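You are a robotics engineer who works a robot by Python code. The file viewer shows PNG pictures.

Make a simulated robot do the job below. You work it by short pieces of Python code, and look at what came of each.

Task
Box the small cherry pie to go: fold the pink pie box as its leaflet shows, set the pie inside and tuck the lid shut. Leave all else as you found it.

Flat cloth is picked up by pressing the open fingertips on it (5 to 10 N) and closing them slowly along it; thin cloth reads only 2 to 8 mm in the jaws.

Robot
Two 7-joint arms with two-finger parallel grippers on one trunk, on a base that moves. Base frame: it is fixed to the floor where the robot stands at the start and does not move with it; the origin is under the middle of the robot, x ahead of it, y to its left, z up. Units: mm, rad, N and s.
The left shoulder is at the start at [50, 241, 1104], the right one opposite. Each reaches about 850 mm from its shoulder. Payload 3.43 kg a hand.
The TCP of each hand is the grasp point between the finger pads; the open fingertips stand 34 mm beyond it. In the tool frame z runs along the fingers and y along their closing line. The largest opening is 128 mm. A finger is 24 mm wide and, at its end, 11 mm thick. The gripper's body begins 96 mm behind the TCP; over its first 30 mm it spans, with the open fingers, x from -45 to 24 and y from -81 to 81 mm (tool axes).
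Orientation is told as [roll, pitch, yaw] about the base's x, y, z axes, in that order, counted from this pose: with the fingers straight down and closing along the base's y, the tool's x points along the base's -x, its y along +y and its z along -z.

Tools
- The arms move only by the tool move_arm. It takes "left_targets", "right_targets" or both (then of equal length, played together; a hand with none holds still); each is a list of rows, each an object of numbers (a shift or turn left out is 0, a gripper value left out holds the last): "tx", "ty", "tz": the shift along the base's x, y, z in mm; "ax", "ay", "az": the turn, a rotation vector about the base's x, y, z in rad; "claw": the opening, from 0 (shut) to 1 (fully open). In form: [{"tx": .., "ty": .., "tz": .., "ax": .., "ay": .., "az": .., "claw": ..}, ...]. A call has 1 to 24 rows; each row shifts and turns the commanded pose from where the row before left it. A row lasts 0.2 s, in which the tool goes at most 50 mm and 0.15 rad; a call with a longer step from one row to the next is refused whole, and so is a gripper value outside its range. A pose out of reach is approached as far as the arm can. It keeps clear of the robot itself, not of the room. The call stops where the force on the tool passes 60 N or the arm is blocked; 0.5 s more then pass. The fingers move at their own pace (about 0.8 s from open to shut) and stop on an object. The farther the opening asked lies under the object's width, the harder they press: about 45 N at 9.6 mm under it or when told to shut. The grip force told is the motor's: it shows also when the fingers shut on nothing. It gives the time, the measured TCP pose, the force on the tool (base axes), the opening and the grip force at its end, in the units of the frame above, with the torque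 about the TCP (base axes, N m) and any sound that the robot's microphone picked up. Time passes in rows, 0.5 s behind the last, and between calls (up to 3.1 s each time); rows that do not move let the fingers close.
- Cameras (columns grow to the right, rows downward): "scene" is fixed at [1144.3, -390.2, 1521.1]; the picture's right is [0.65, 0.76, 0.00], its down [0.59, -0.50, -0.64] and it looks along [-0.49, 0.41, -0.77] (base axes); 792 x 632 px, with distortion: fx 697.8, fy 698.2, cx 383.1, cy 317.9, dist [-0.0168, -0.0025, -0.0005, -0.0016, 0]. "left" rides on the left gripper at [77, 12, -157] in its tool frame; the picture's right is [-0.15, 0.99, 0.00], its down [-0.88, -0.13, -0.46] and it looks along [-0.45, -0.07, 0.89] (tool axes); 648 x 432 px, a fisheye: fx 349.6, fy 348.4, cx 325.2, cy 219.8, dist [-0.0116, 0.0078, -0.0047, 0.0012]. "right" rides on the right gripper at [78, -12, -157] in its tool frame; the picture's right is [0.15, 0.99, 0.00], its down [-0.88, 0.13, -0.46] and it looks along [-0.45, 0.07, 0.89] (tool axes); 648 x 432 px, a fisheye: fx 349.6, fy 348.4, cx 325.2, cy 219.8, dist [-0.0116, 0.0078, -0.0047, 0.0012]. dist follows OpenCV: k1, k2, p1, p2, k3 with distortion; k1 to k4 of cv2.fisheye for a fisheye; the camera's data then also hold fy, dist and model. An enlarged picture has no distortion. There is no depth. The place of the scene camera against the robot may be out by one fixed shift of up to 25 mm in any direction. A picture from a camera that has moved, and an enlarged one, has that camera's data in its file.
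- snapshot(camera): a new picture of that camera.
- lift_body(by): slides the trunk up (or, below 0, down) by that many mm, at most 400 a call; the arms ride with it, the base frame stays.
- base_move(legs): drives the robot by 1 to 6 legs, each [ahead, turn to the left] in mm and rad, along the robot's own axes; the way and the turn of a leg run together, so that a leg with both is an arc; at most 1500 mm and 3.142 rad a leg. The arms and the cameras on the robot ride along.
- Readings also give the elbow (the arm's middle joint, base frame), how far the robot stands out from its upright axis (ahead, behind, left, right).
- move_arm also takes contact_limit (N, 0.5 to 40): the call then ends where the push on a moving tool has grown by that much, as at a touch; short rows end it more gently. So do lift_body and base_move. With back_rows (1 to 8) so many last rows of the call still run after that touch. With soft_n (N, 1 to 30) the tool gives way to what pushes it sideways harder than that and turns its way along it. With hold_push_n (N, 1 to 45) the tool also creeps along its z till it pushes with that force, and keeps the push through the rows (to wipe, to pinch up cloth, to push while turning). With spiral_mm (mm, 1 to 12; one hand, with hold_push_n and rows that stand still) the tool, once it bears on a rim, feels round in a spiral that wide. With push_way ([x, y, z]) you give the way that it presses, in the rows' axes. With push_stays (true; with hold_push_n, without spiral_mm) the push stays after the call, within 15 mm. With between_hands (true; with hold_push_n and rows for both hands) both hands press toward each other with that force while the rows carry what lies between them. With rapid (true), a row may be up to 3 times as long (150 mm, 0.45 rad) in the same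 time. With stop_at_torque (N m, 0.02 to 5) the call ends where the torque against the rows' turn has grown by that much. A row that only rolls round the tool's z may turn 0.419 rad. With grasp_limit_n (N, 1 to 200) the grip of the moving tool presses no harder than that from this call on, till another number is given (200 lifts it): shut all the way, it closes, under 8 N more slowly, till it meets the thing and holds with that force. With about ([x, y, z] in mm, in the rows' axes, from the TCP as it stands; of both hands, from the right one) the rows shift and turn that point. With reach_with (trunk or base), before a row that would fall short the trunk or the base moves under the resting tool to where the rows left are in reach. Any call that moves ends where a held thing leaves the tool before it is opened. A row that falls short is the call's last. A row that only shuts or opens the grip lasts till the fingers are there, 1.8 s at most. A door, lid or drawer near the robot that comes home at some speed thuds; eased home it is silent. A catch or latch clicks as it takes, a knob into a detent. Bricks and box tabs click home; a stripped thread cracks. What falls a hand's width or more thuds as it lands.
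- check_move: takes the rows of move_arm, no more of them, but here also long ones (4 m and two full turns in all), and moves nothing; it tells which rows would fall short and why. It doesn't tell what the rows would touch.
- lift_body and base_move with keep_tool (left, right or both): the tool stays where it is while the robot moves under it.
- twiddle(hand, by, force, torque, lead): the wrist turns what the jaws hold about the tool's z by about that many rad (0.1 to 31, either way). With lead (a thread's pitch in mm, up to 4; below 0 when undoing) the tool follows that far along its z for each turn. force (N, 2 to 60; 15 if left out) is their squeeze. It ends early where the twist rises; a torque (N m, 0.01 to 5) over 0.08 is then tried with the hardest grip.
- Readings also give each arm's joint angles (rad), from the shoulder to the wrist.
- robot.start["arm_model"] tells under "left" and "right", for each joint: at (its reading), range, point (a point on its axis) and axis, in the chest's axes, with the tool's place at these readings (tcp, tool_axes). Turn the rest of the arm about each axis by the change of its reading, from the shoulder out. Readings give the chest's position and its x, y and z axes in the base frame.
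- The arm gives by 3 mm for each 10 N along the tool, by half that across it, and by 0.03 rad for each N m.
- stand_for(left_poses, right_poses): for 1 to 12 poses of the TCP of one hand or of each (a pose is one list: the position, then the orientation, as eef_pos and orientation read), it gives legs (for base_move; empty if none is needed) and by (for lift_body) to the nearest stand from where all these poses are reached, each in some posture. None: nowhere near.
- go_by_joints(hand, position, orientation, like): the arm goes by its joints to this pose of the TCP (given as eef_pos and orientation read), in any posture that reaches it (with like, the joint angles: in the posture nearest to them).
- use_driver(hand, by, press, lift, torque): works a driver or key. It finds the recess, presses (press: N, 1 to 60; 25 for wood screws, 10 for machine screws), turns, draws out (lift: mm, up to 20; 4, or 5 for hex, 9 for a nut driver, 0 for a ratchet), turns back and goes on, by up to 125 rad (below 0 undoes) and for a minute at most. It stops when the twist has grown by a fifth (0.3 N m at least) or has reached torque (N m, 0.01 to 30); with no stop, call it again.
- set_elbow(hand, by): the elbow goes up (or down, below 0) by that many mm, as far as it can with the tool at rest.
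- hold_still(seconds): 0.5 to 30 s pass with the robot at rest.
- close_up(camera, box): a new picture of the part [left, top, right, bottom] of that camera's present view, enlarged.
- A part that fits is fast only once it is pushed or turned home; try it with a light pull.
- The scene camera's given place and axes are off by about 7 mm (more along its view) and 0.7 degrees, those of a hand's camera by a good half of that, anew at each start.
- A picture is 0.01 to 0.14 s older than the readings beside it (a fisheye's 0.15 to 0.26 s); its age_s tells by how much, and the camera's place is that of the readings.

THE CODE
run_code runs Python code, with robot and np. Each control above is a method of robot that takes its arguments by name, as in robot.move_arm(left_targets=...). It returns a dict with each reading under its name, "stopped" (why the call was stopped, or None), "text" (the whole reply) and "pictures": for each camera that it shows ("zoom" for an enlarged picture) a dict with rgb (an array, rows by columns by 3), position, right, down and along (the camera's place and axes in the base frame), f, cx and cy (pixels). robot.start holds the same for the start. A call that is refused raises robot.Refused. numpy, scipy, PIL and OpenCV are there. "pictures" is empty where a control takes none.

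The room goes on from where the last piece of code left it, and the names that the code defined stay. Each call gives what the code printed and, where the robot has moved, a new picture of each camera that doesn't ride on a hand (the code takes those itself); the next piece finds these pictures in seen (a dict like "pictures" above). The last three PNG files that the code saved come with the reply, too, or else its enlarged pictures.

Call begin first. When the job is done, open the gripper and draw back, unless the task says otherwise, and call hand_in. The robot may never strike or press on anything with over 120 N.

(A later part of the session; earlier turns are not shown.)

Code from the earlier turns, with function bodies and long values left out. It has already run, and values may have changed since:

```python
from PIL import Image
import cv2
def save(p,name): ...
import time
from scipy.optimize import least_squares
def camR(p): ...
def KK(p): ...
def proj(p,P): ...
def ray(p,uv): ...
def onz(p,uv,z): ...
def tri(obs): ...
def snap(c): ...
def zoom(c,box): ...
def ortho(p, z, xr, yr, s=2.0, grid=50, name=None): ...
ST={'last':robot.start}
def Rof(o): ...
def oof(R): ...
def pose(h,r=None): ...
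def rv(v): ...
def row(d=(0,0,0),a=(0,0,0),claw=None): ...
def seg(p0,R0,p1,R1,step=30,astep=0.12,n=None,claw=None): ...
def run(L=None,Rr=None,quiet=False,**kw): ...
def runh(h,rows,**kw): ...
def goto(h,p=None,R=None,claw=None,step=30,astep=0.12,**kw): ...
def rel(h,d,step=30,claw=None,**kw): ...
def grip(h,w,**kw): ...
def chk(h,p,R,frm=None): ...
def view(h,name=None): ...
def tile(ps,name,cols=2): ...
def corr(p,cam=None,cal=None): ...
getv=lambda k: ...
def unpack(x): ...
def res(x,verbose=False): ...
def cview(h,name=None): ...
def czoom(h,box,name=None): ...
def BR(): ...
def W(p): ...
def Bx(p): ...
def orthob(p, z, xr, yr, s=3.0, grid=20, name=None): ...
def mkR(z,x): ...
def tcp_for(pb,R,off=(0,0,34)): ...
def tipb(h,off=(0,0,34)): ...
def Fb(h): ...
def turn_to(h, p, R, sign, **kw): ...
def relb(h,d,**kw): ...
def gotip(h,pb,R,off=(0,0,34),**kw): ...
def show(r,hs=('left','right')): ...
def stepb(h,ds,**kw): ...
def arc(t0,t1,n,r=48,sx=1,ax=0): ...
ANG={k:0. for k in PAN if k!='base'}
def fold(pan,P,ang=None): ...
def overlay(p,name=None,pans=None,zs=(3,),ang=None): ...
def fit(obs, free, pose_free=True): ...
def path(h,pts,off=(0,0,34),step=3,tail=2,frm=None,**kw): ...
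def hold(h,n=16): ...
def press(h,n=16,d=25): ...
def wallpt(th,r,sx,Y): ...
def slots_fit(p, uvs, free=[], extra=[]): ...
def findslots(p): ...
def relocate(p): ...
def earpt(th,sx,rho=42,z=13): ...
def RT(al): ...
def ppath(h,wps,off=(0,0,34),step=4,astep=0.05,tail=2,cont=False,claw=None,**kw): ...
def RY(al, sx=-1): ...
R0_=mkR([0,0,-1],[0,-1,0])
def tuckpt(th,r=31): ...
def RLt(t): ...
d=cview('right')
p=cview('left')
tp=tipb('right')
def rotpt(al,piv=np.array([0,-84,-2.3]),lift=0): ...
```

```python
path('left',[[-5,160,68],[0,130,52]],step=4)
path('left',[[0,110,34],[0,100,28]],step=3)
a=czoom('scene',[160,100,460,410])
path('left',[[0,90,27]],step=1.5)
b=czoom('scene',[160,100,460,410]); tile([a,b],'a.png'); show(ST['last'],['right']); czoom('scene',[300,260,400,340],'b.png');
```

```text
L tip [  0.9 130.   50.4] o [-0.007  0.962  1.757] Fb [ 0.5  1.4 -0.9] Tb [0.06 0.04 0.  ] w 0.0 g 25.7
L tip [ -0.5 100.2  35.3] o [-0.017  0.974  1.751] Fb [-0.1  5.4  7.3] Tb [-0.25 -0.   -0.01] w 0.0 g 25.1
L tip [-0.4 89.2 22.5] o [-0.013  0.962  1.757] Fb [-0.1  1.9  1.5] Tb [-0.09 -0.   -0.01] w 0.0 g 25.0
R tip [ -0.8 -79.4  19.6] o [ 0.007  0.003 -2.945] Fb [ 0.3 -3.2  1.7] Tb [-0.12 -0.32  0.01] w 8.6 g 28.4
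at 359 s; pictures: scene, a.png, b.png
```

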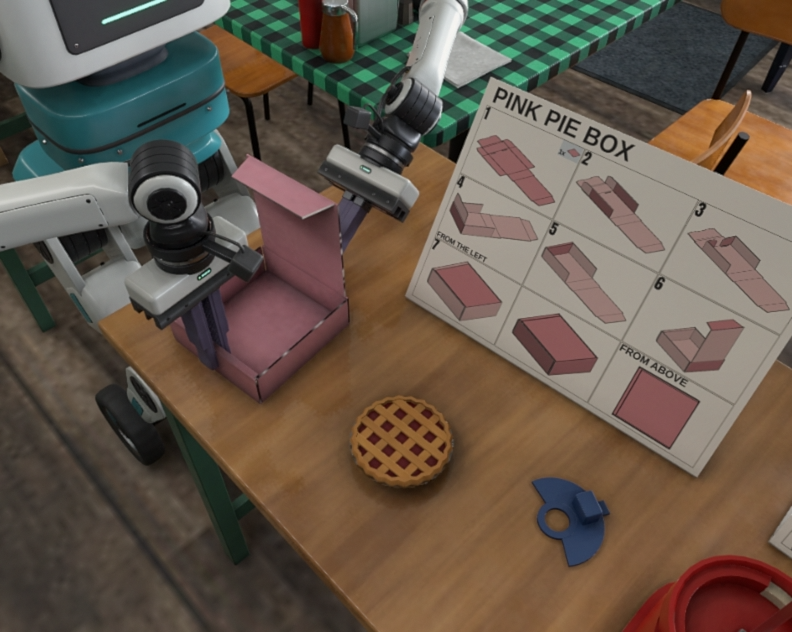

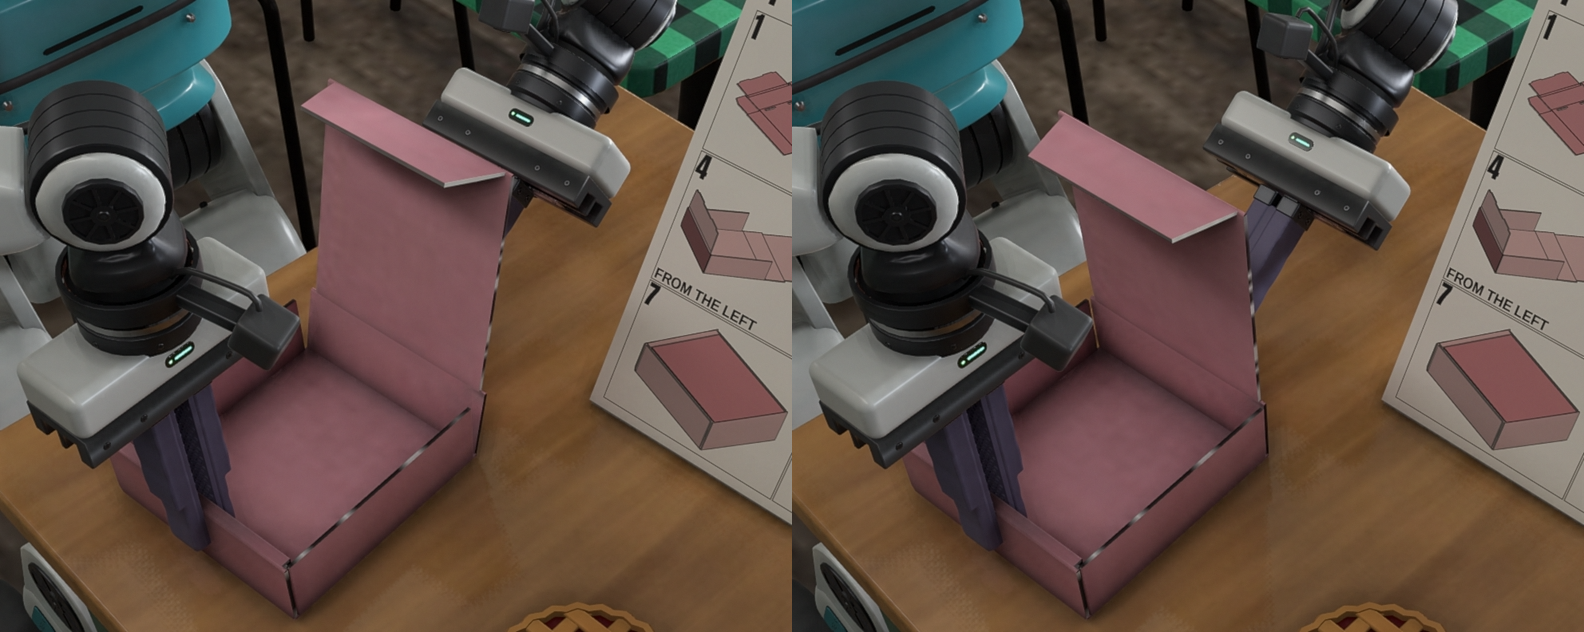

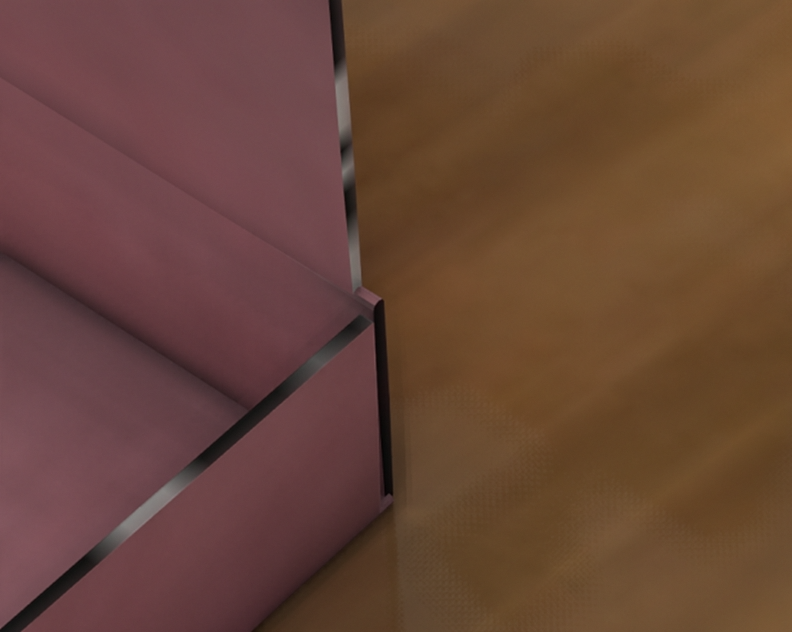

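```python
stepb('left',[(0,0,1.5)]*4+[(0,0,0)]*2)
for i in range(5):
    stepb('left',[(0,-1,0)]*2+[(0,0,0)]*3); print('   right',tipb('right').round(1),Fb('right').round(1))
    if Fb('left')[1]>10: break
czoom('scene',[160,100,460,410],'a.png'); czoom('scene',[300,260,400,340],'b.png'); czoom('right',[0,0,300,300],'c.png');
```

```text
L tip [-1.8 90.7 27.9] o [-0.01   0.955  1.756] Fb [-0.1  2.5 -2.2] Tb [ 0.06 -0.02 -0.01] w 0.0 g 25.4
L tip [-0.8 88.  27.2] o [-0.01   0.955  1.756] Fb [ 0.3  2.4 -0.8] Tb [ 0.03 -0.01  0.02] w 0.0 g 25.6
   right [ -0.7 -79.   19.9] [-0.8 -2.5  2.3]
L tip [-0.1 86.  27.2] o [-0.01   0.953  1.76 ] Fb [-0.2  4.4 -0.7] Tb [ 0.08 -0.03  0.03] w 0.0 g 25.3
   right [ -0.6 -79.8  19.9] [ 0.4 -4.6  2.3]
L tip [-0.4 85.9 25.7] o [-0.006  0.952  1.762] Fb [-0.6  6.9 -0.4] Tb [ 0.14  0.   -0.03] w 0.0 g 25.2
   right [  0.8 -81.4  19.8] [-0.2 -6.5  1.7]
L tip [ 0.1 84.4 26.7] o [-0.008  0.952  1.76 ] Fb [-0.4 10.2 -1.5] Tb [ 0.17  0.02 -0.05] w 0.0 g 25.5
   right [  0.1 -82.   20.1] [-0.1 -9.   3.6]
at 365 s; pictures: scene, a.png, b.png, c.png
```

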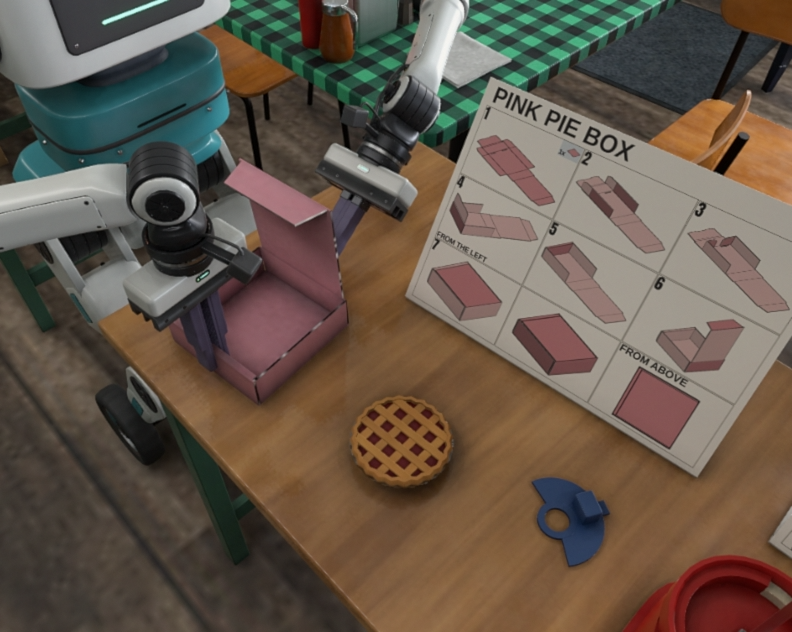

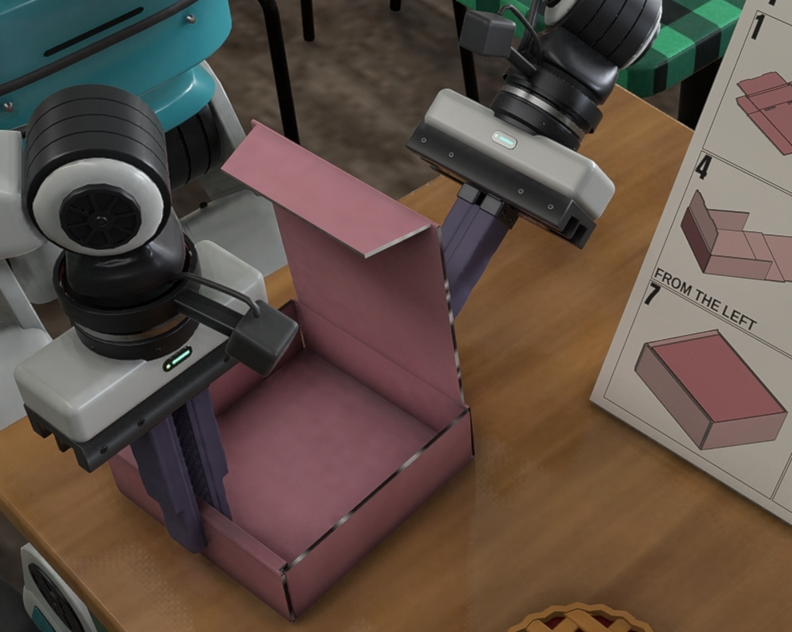

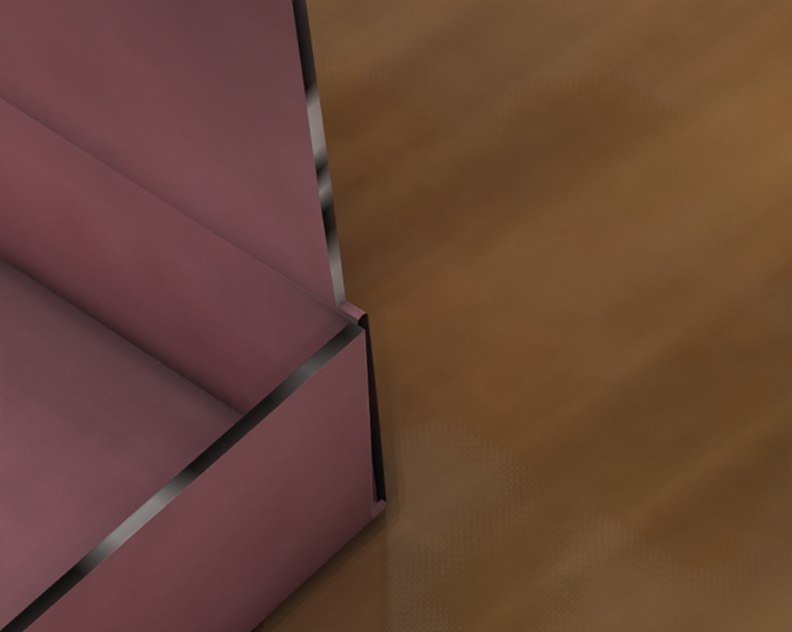

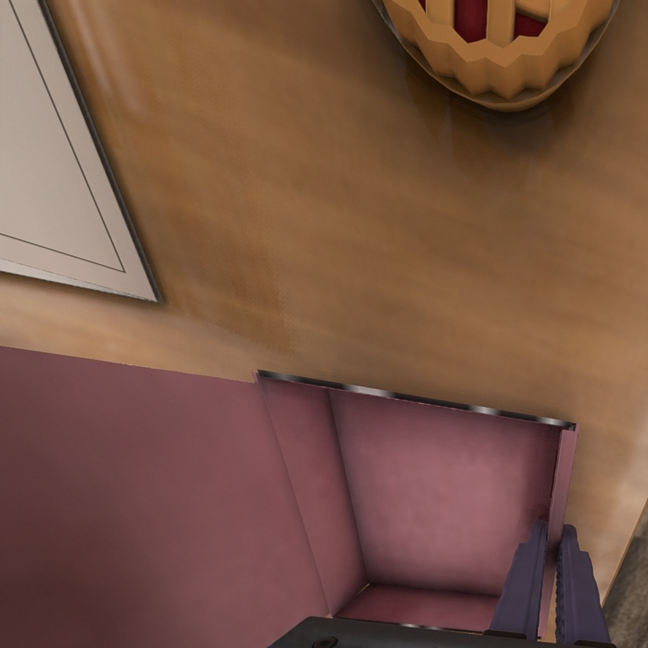

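```python
stepb('left',[(0,2,0)]*5+[(0,3,-0.3)]*10+[(0,0,0)]*2)
a=czoom('scene',[160,100,460,410])
stepb('left',[(0,5,-0.5)]*10+[(0,0,0)]*2)
b=czoom('scene',[160,100,460,410]); tile([a,b],'a.png'); cview('left','b.png');
```

```text
L tip [ -0.2 120.3  24. ] o [-0.01   0.959  1.757] Fb [-1.3 -0.6 -0.3] Tb [ 0.01 -0.02 -0.01] w 0.0 g 25.8
L tip [ -2.1 171.   20.4] o [-0.01   0.959  1.757] Fb [ 0.2 -0.1  0.1] Tb [-0.01  0.   -0.05] w 0.0 g 24.5
at 371 s; pictures: scene, a.png, b.png
```

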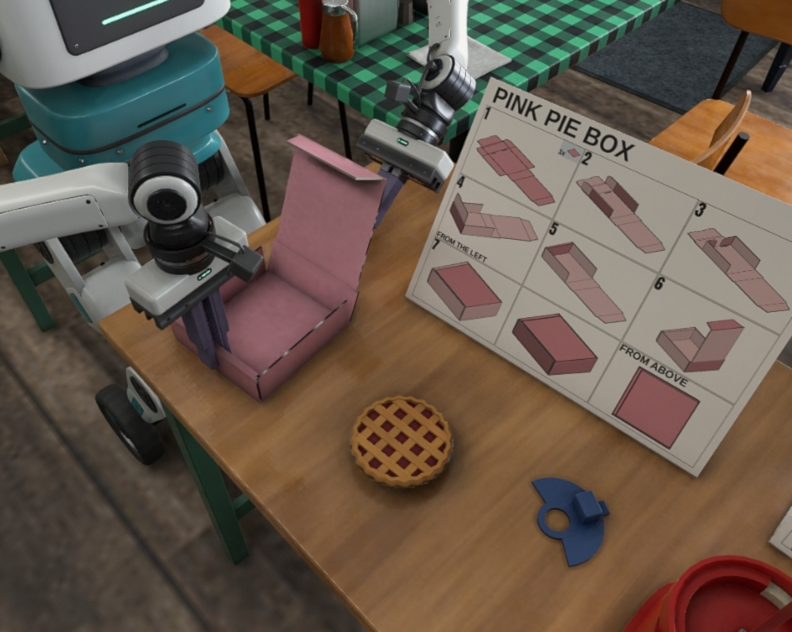

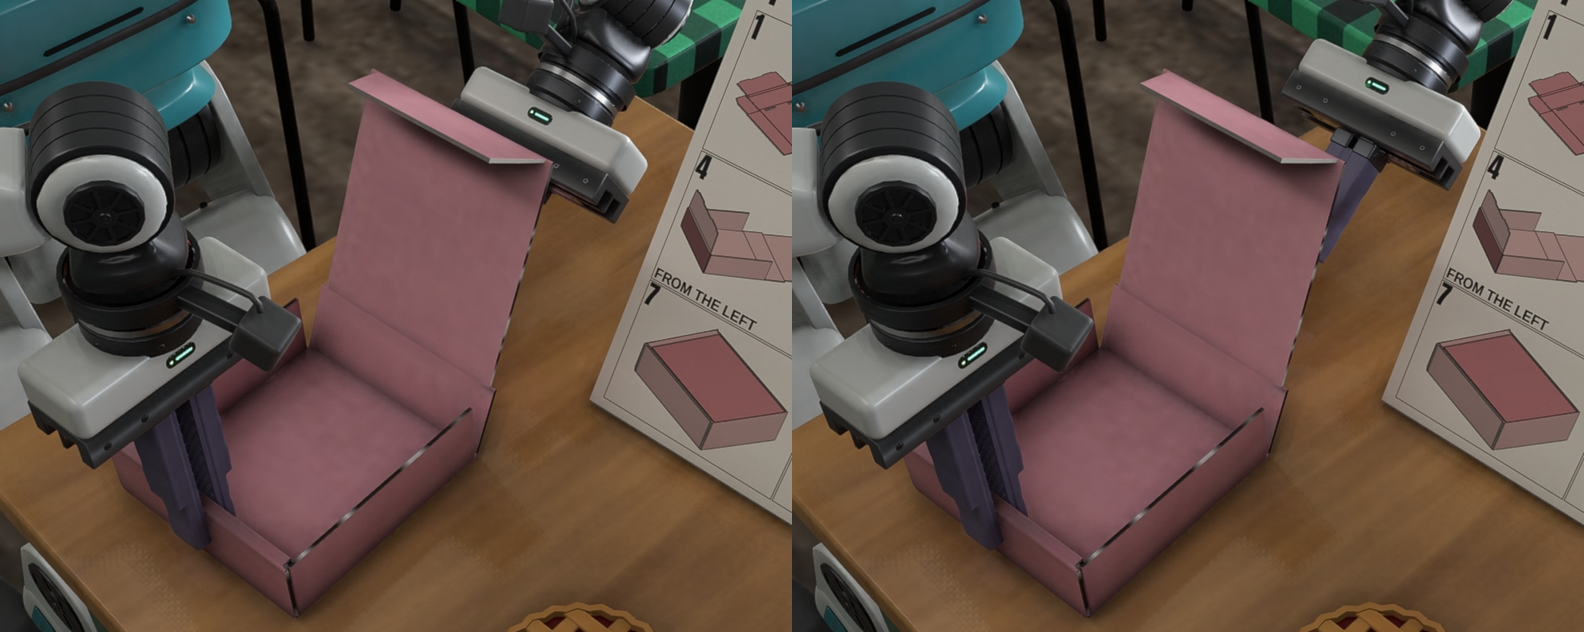

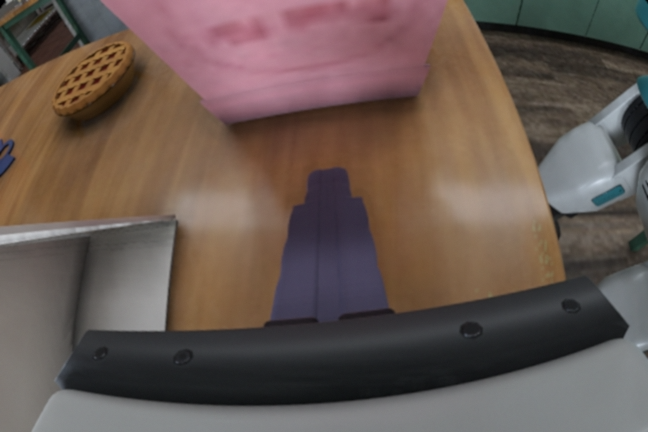

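```python
ANG.update(b=65,l=5,t=87)
o=792
fit([(b,'f',(79.5,-82.5,0),(1088-o,617)),(b,'sf',(126.5,79,3),(1260-o,407)),(b,'b',(78,131,3),(1284-o,390)),(b,'b',(78,82.5,0),(1270-o,457)),(b,'b',(-78,131,3),(1114-o,285)),(b,'l',(73.5,286,3),(1342-o,163)),(b,'l',(-73.5,286,0),(1165-o,69)),(b,'t',(57,326,3),(1282-o,164)),(b,'t',(-57,326,3),(1141-o,86)),(b,'sn',(-126.5,79,3),(1090-o,300)),(b,'f',(79.5,-132.8,0),(1079-o,568))],['b','l','t','sf','sn'])
overlay(b,'a.png',pans=['b','l','t','sf','sn','f']);
```

```text
o [ 604.882 -143.08   802.5  ] th 12.02 {'b': np.float64(65.4), 'l': np.float64(0.5), 't': np.float64(89.6), 'sf': np.float64(90.0), 'sn': np.float64(90.7)} res mm [ 0.3  0.5  0.4 -0.8  0.7  0.2 -0.2 -3.6 -0.8 -0.7  0.6  0.6  0.5  0.5 -0.1 -0.9 -1.   0.6  0.4 -0.6 -2.1  1.6]
at 371 s; pictures: a.png
```

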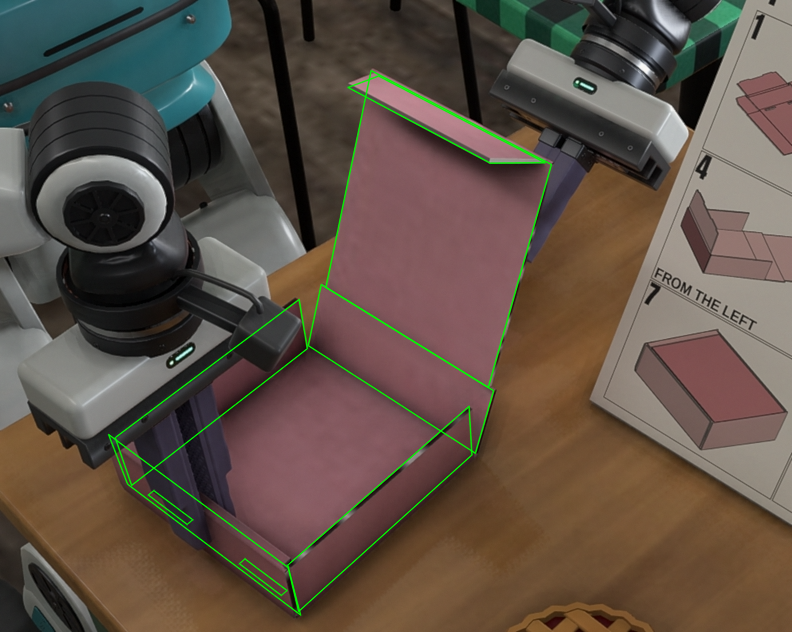

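```python
path('left',[[0,125,24],[0,100,27],[0,90,27]],step=4)
for i in range(6):
    if Fb('left')[1]>5: break
    stepb('left',[(0,-1,0)]*2+[(0,0,0)]*2)
t0=time.time()
r=robot.hold_still(seconds=30); show(r); print(time.time()-t0)
stepb('left',[(0,2,0)]*5+[(0,3,-0.3)]*10+[(0,5,-0.5)]*10+[(0,0,0)]*2)
c=czoom('scene',[160,100,460,410]); overlay(c,'a.png',pans=['b','l','t']);
```

```text
L tip [ 1.6 88.7 26.3] o [-0.011  0.959  1.754] Fb [ 0.2  2.3 -0.3] Tb [ 0.04  0.02 -0.02] w 0.0 g 26.1
L tip [-0.6 87.7 25.8] o [-0.01   0.959  1.758] Fb [ 0.5  1.7 -0.7] Tb [ 0.03 -0.03  0.04] w 0.0 g 25.3
L tip [-0.6 87.1 25.3] o [-0.011  0.96   1.756] Fb [0.  4.4 1.4] Tb [ 0.02 -0.   -0.02] w 0.0 g 25.4
L tip [ 0.3 84.5 25.6] o [-0.009  0.956  1.757] Fb [ 0.3  6.  -0.2] Tb [ 0.07 -0.02  0.  ] w 0.0 g 25.6
L tip [ 0.4 84.2 25.5] o [-0.01   0.955  1.757] Fb [-0.   5.5 -0.5] Tb [0.04 0.   0.02] w 0.0 g 25.2
R tip [ -0.4 -81.5  20.7] o [ 0.01   0.    -2.946] Fb [-0.1 -5.9  1.8] Tb [-0.16 -0.22  0.  ] w 8.6 g 28.0
35.001853942871094
L tip [  1.6 172.4  18. ] o [-0.01   0.958  1.755] Fb [-0.2  0.   0.4] Tb [ 0.01 -0.01 -0.01] w 0.0 g 26.0
at 414 s; pictures: scene, a.png
```

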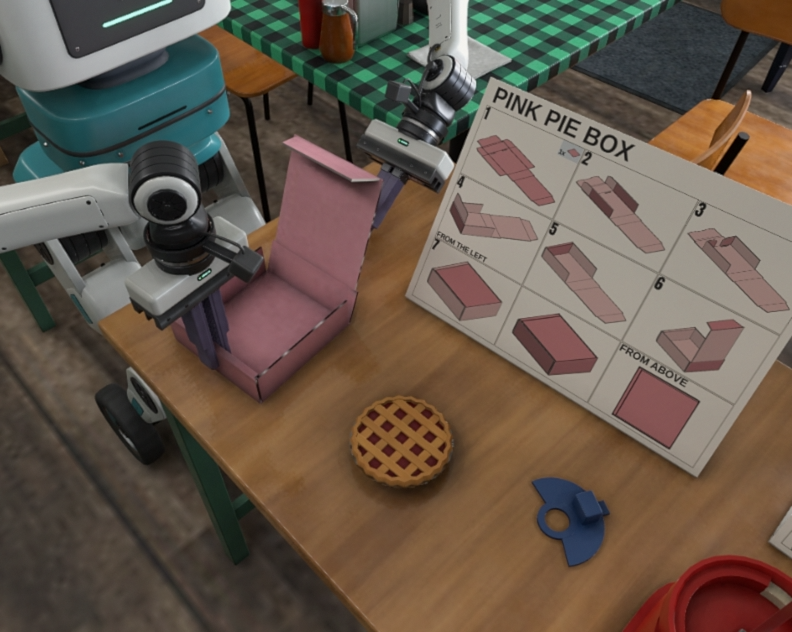

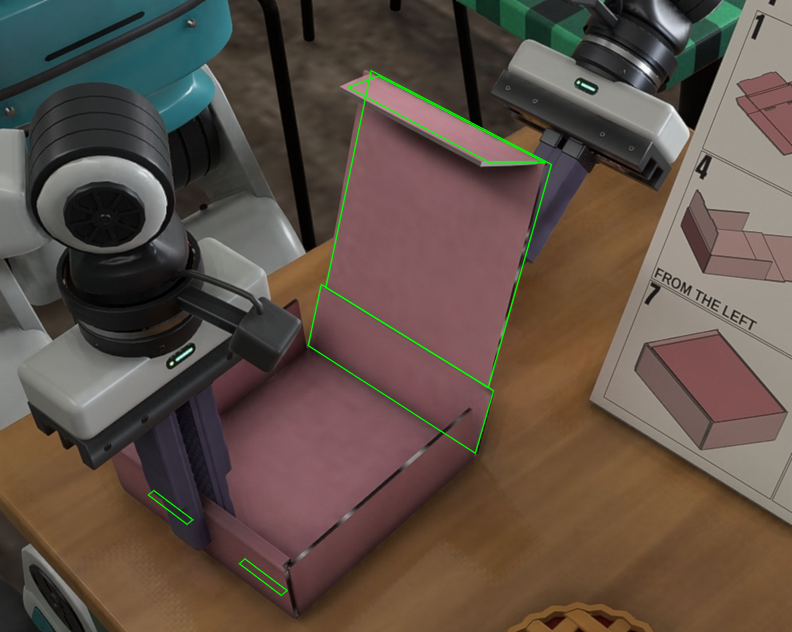

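```python
ANG['b']=66.5
grip('right',30,grasp_limit_n=200)
relb('right',[0,0,70],step=10)
gotip('left',[-30,260,70],RLt(45),step=15)
print(chk('right',[780,-170,930],Rof([0,-0.4,-2.95])))
goto('right',[765,-160,930],Rof([0,0.3,-2.95]),claw=1) if False else None
Rp=rv(BR()@np.array([0,-0.45,0]))@RT(0)
print(Rp[:,2],chk('right',[790,-150,925],Rp))
goto('right',[790,-150,925],Rp,claw=1)
v1=cview('right','a.png')
```

```text
R tip [ -1.3 -77.7  18.7] o [ 0.005 -0.001 -2.947] Fb [-0.4 -0.6  0.8] Tb [ 0.    0.02 -0.02] w 29.6 g 0.1
R tip [  0.1 -77.4  91.1] o [ 0.003  0.001 -2.947] Fb [ 0.5  0.3 -0.2] Tb [ 0.02 -0.01 -0.02] w 29.6 g 0.0
L tip [-30.3 262.   69.5] o [0.003 0.782 1.778] Fb [ 0.3 -0.2  0.1] Tb [ 0.03 -0.02 -0.02] w 0.0 g 25.5
right hand would fall short: row 1 (row 1: the arm is stretched; short by 51.0 mm and 0.122 rad; no clear posture reaches the last pose from here; it does with the base 200.0 mm ahead and 0.0 to the left; with reach_with the robot looks for a place from which the rows are in reach)
[ 0.425  0.091 -0.9  ] every row is in reach
R tip [193.1 -46.3  89.9] o [-0.001  0.45  -2.932] Fb [ 0.4 -0.2 -0.1] Tb [-0.02  0.01 -0.01] w 128.1 g 0.1
at 421 s; pictures: scene, a.png
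```

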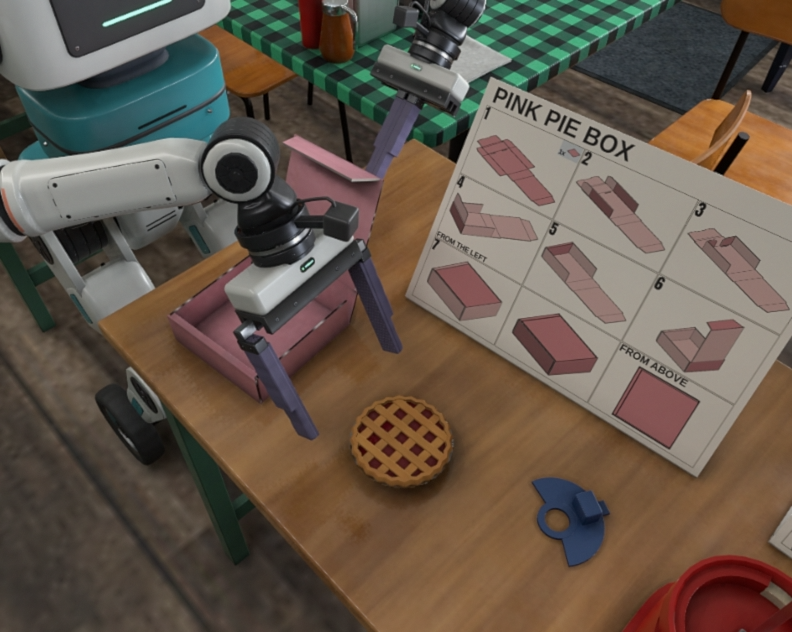

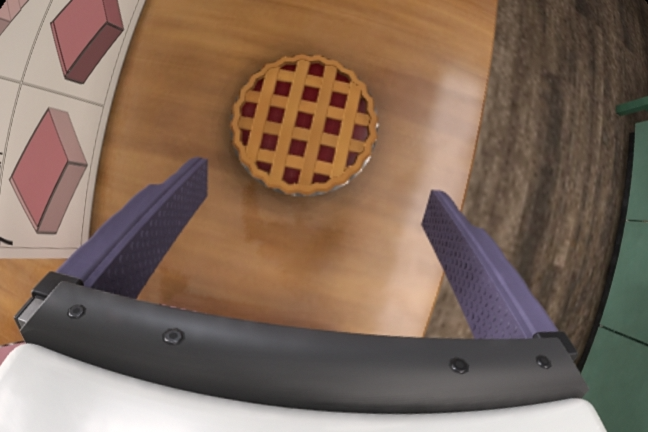

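```python
v1=czoom('right',[220,40,390,210],'a.png')
s=czoom('scene',[335,385,467,495],'b.png')
R2=rv(BR()@np.array([0,-1.0,0]))@RT(0)
print(chk('right',[770,-130,900],R2))
goto('right',[770,-135,910],R2)
goto('right',[765,-135,870],R2)
v2=cview('right'); uv=proj(v2,[855,-115,820])[0]; print(uv)
v2=czoom('right',[uv[0]-95,uv[1]-95,uv[0]+95,uv[1]+95],'c.png')
```

```text
every row is in reach
R tip [191.5 -25.5  91.2] o [-0.011  0.998 -2.941] Fb [-0.3 -0.1 -0.6] Tb [ 0.03 -0.06 -0.01] w 128.1 g 0.0
R tip [187.5 -25.7  48.5] o [ 0.003  1.006 -2.932] Fb [-0.6 -0.1 -1.1] Tb [-0.02  0.02  0.01] w 128.1 g 0.1
[317.989 143.342]
at 423 s; pictures: scene, a.png, b.png, c.png
```

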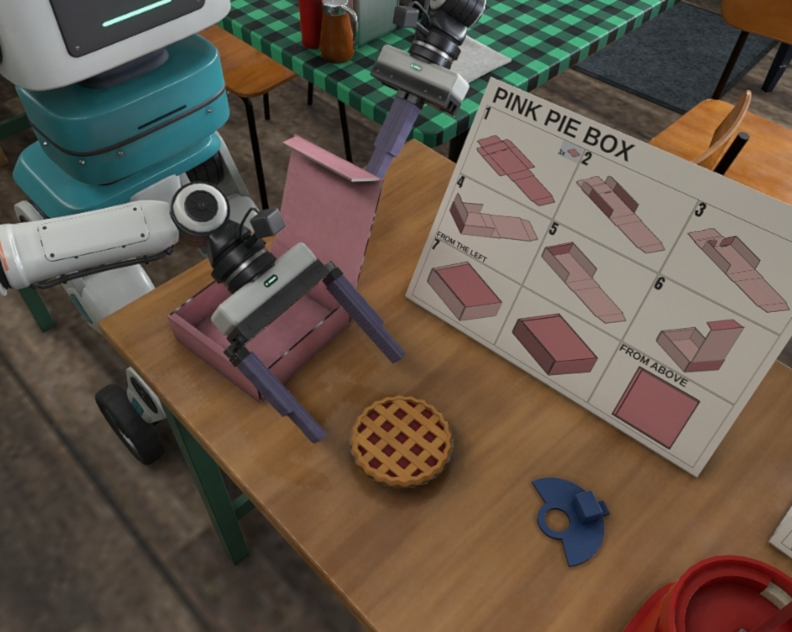

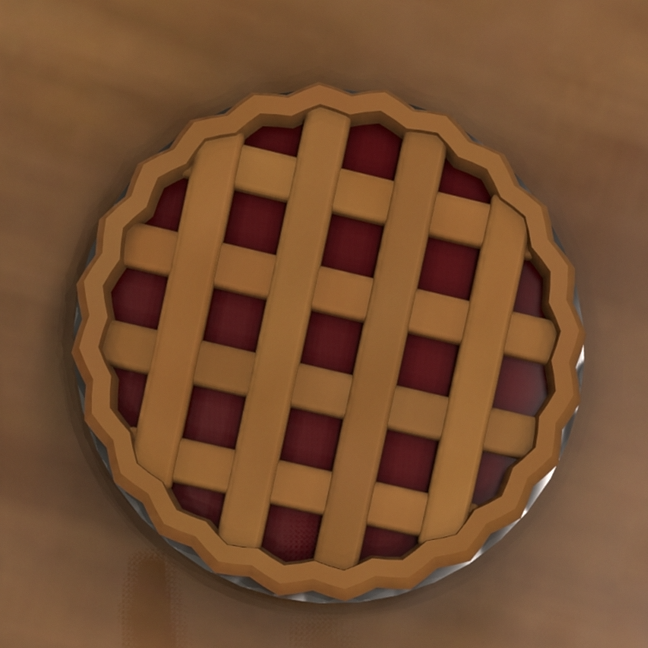

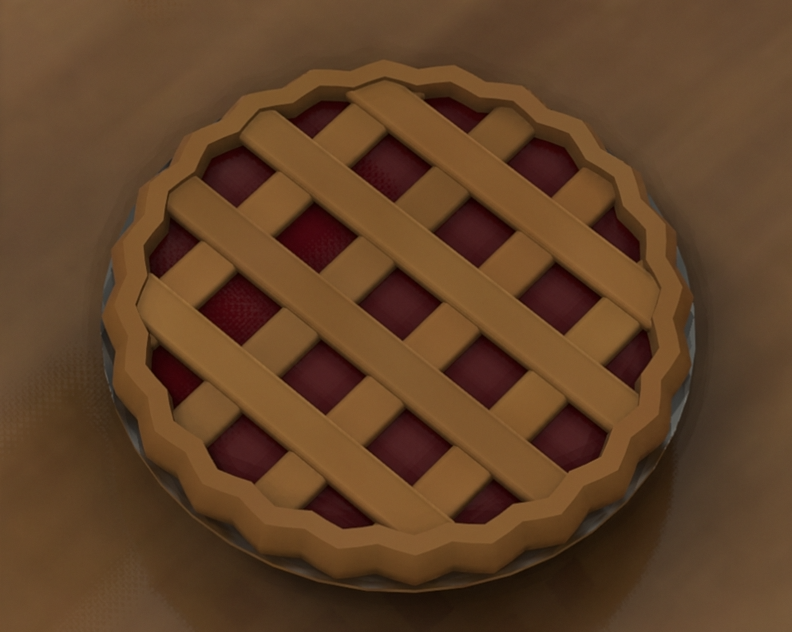

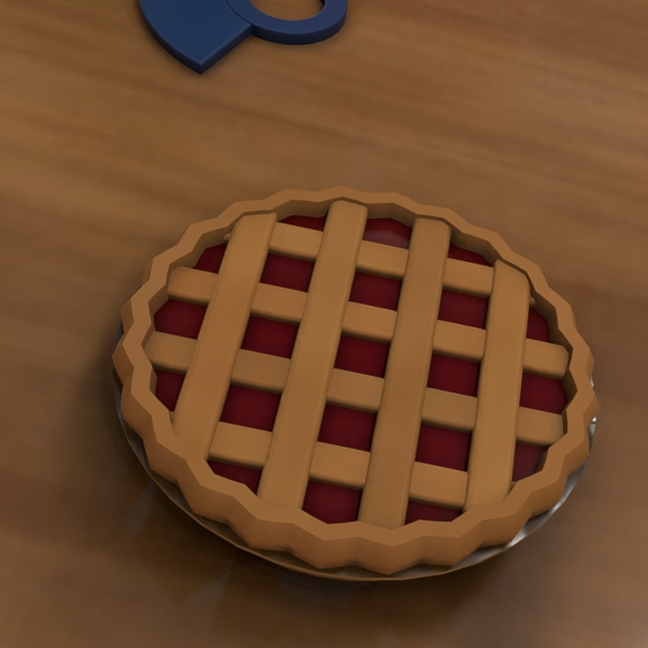

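```python
goto('right',[765,-135,930],R2)
C,e=tri([(v1,(331,341)),(s,(400,303)),(v2,(359,371))]); print(C,e)
obsr=[(v1,[(584,360),(330,602),(72,330),(555,470),(215,575),(470,565)]),(s,[(696,325),(102,320),(400,591),(620,510),(180,505),(680,420)]),(v2,[(380,581),(112,380),(594,430),(520,540),(200,520)])]
def rr(x): return np.concatenate([np.linalg.norm(onz(p,uv,x[2])[:,:2]-x[:2],axis=1)-x[3] for p,uv in obsr])
sol=least_squares(rr,[C[0],C[1],825,55]); print(sol.x,rr(sol.x).round(1))
PIE=sol.x.copy()
# crust top: outer corners
obsc=[(v1,[(320,84),(79,280),(345,588),(575,340)]),(s,[(385,61),(115,270),(680,280),(410,550)]),(v2,[(340,186),(125,345),(587,360),(375,537)])]
def rc(x): return np.concatenate([np.linalg.norm(onz(p,uv,x[2])[:,:2]-x[:2],axis=1)-x[3] for p,uv in obsc])
sol=least_squares(rc,[C[0],C[1],835,55]); print(sol.x,rc(sol.x).round(1))
print(robot.stand_for(right_poses=[[PIE[0],PIE[1],845,0,0,-2.95]]))
```

```text
R tip [187.  -24.9 109.7] o [ 0.008  0.998 -2.921] Fb [-0.2 -0.3  0.3] Tb [-0.   -0.02  0.01] w 128.1 g 0.0
[ 854.171 -119.179  822.71 ] [2.4, 6.0, 4.9]
[ 854.818 -119.553  822.491   60.888] [ 1.4  0.3 -2.4  1.7 -0.3  1.8  2.9 -5.8 -3.3  0.7 -5.6  2.   3.9 -3.2  1.7  3.3  0.8]
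[ 854.119 -119.307  829.246   56.521] [ 1.  -0.3  1.3  2.5  1.7 -3.7  4.5 -3.1 -3.5 -3.1  2.   0.8]
{'stopped': None, 'text': 'legs: [[0.0, 1.047]]\nby: 0.0', 'legs': [[0.0, 1.047]], 'by': 0.0, 'pictures': {}}
at 424 s; pictures: scene
```

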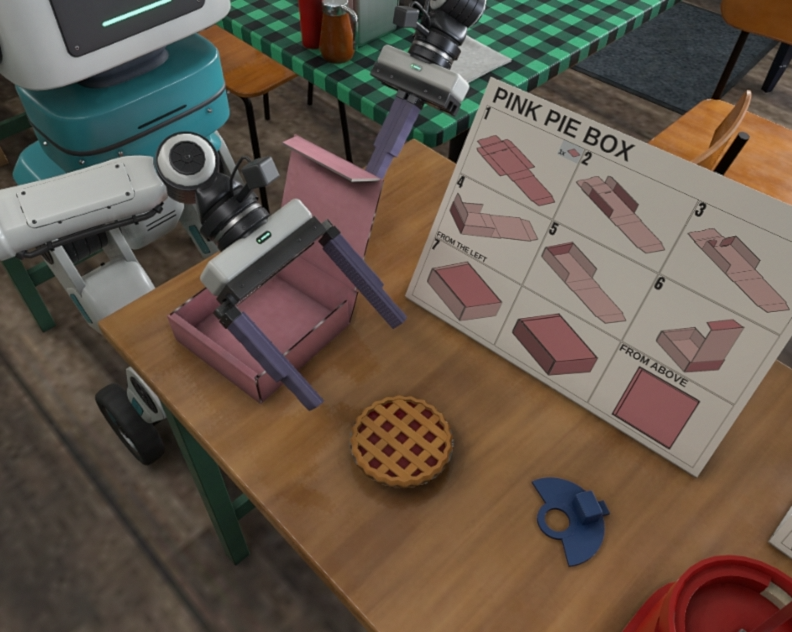

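```python
goto('right',[730,-220,940],Rof([0,0,-2.95]))
r=robot.base_move(legs=[[0,0.5]],keep_tool='both'); show(r); print(r['robot x, y, heading'])
for yaw in (-2.95,-3.72,-2.15):
    print(yaw,chk('right',[PIE[0],PIE[1],900],Rof([0,0,yaw])),'|',chk('right',[PIE[0],PIE[1],840],Rof([0,0,yaw])),'|',chk('right',W([0,10,45]),Rof([0,0,yaw])))
```

```text
R tip [ 106.2 -102.8  102.2] o [-0.006 -0.008 -2.945] Fb [ 0.4 -0.6 -0.2] Tb [-0.    0.04  0.02] w 128.1 g 0.0
L tip [-31.3 265.9  70.1] o [0.002 0.785 1.793] Fb [-0.8  0.5 -0.6] Tb [ 0.    0.01 -0.03] w 0.0 g 25.6
R tip [109.5 -96.1 102.5] o [-0.004 -0.001 -2.942] Fb [0.  0.7 0.8] Tb [-0.01  0.01  0.02] w 128.1 g 0.0
[132.5, -91.5, 0.601]
-2.95 every row is in reach | every row is in reach | every row is in reach
-3.72 every row is in reach | every row is in reach | every row is in reach
-2.15 every row is in reach | every row is in reach | every row is in reach
at 431 s; pictures: scene
```

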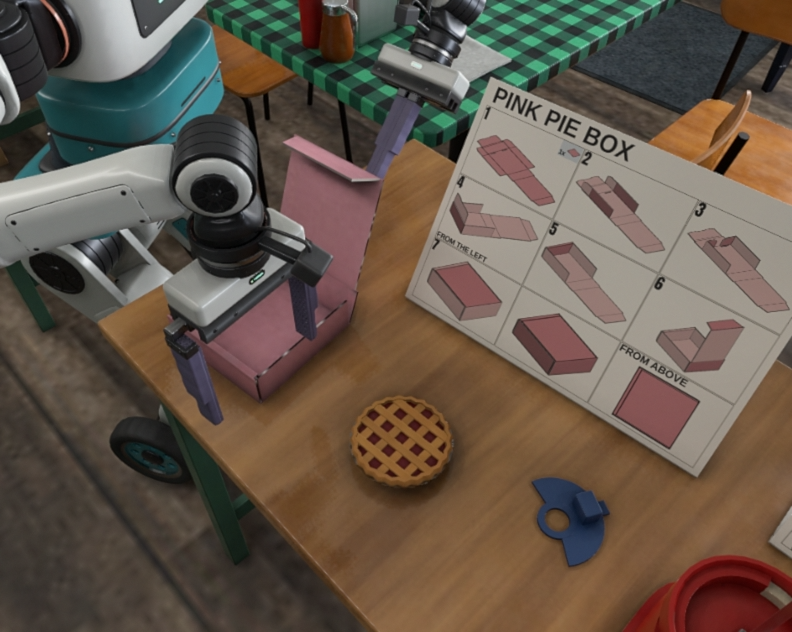

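```python
RG=mkR([0,0,-1],[1,-1,0])
goto('right',[PIE[0],PIE[1],920],RG,claw=1)
goto('right',[PIE[0],PIE[1],878],RG,step=8); stepb('right',[(0,0,0)]*3)
v=czoom('right',[170,70,470,330]); 
def circ(p,c,r,z,im=None,col=(0,255,0)):
    im=p['rgb'].copy() if im is None else im
    t=np.linspace(0,2*np.pi,73); uv=proj(p,np.c_[c[0]+r*np.cos(t),c[1]+r*np.sin(t),np.full(73,z)])
    cv2.polylines(im,[np.round(uv*8).astype(np.int32)],False,col,1,cv2.LINE_AA,3); return im
Image.fromarray(circ(v,PIE,60,823)).save('a.png'); print(pose('right')[0])
```

```text
R tip [249.4 -29.   84.1] o [-0.002 -0.006  2.563] Fb [ 0.2 -0.8 -0.8] Tb [ 0.02 -0.01  0.  ] w 128.1 g 0.1
R tip [248.1 -28.5  40. ] o [-0.001  0.008  2.569] Fb [ 0.5 -0.   0.1] Tb [0.01 0.01 0.  ] w 128.1 g 0.0
R tip [248.8 -29.1  41.8] o [-0.001  0.008  2.569] Fb [ 0.3 -0.1 -0.2] Tb [ 0.03 -0.02  0.  ] w 128.1 g 0.1
[ 854.  -119.6  878.3]
at 435 s; pictures: scene, a.png
```

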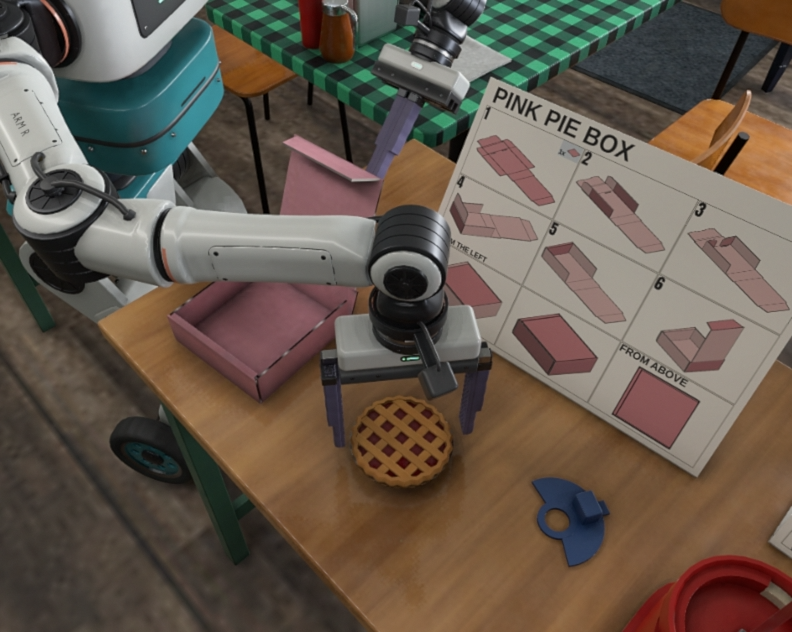

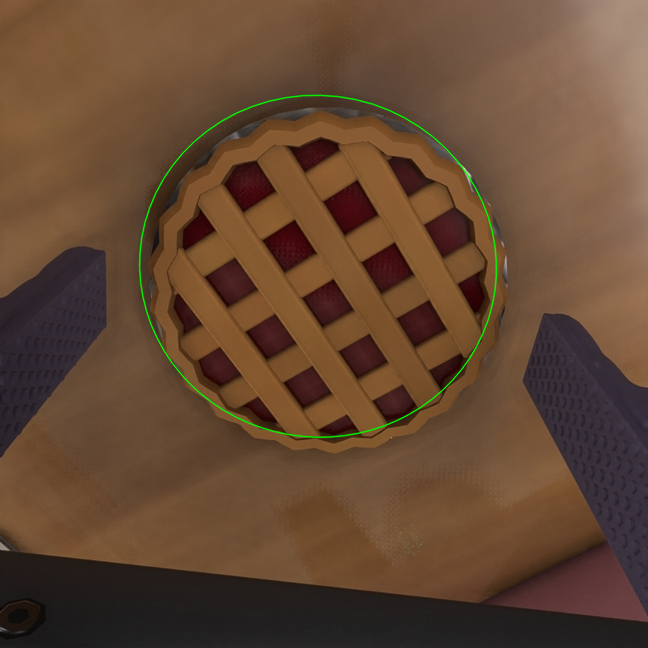

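```python
P=onz(v,[(150,285),(508,275),(325,107),(470,175),(185,180),(500,330)],823)
sol=least_squares(lambda x:np.linalg.norm(P[:,:2]-x[:2],axis=1)-x[2],[854,-119,60]); print(sol.x,sol.fun.round(1), onz(v,(327,302),826))
PC=sol.x[:2].copy()
goto('right',[PC[0],PC[1],872],RG,step=3); stepb('right',[(0,0,0)]*3)
v=czoom('right',[170,70,470,330]); Image.fromarray(circ(v,PC,sol.x[2],823)).save('a.png'); print(pose('right')[0])
czoom('scene',[320,380,490,500],'b.png');
```

```text
[ 849.123 -121.346   60.678] [ 0.2 -0.   0.4 -0.2 -0.5  0. ] [[ 849.455 -120.617  826.   ]]
R tip [244.4 -31.   35.9] o [ 0.005 -0.001  2.568] Fb [-0.6 -0.5 -0.1] Tb [ 0.02 -0.01  0.02] w 128.1 g 0.0
R tip [244.4 -31.   35.8] o [ 0.005 -0.001  2.568] Fb [-0.9 -0.1  0.3] Tb [ 0.05 -0.    0.01] w 128.1 g 0.1
[ 850.5 -122.4  872.3]
at 437 s; pictures: scene, a.png, b.png
```

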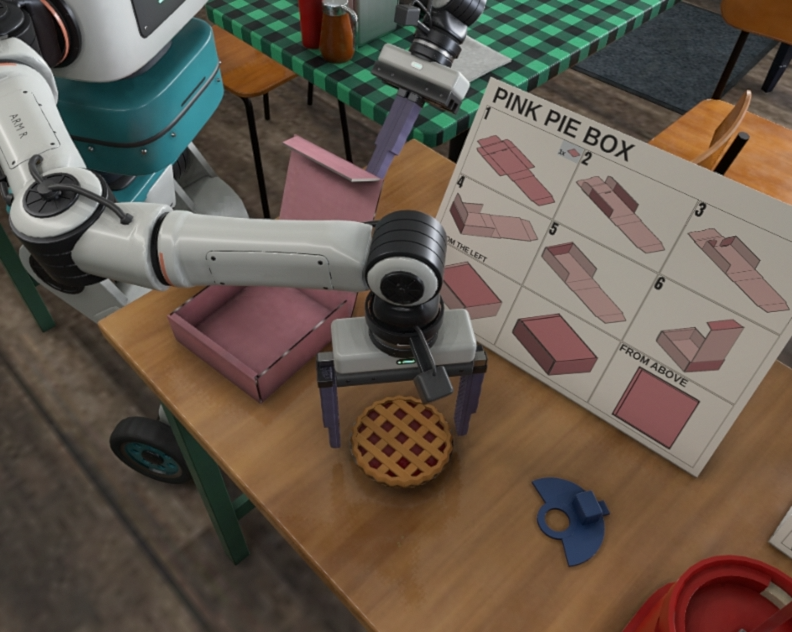

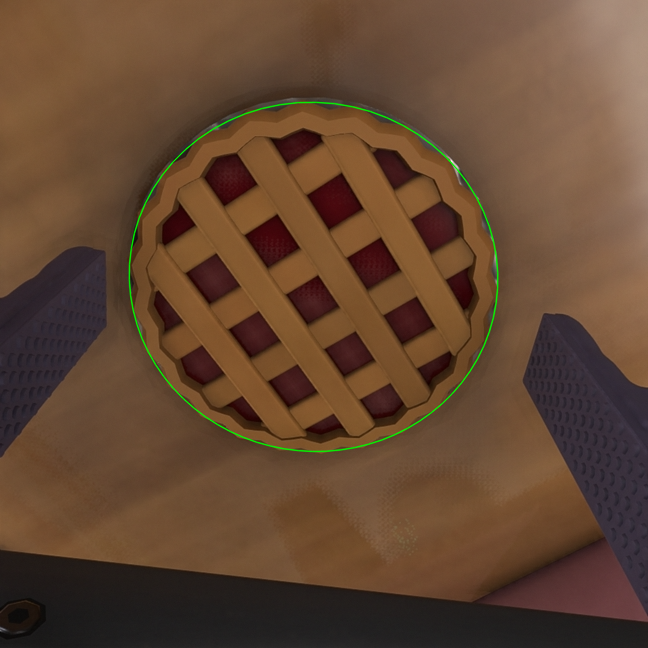

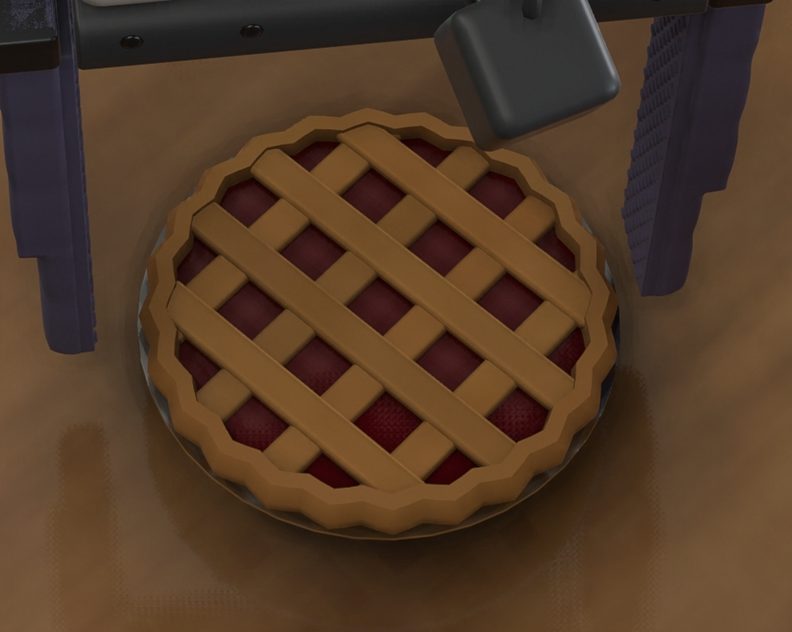

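```python
r=goto('right',[PC[0],PC[1],840],RG,step=3,contact_limit=3)
a=czoom('right',[170,70,470,330])
if not r['stopped']:
    r=run(None,[row(claw=0)]+[row()]*6,grasp_limit_n=14)
b=czoom('right',[170,70,470,330]); tile([a,b],'a.png'); czoom('scene',[320,380,490,500],'b.png');
```

```text
R tip [243.  -29.4   2.3] o [-0.001 -0.001  2.57 ] Fb [ 0.1  0.1 -0.7] Tb [-0.03 -0.03 -0.03] w 128.1 g 0.0
R tip [243.  -29.5   2.3] o [-0.001 -0.001  2.57 ] Fb [-0.2  0.5 -0.3] Tb [ 0.03 -0.09  0.01] w 94.0 g 9.7
at 444 s; pictures: scene, a.png, b.png
```

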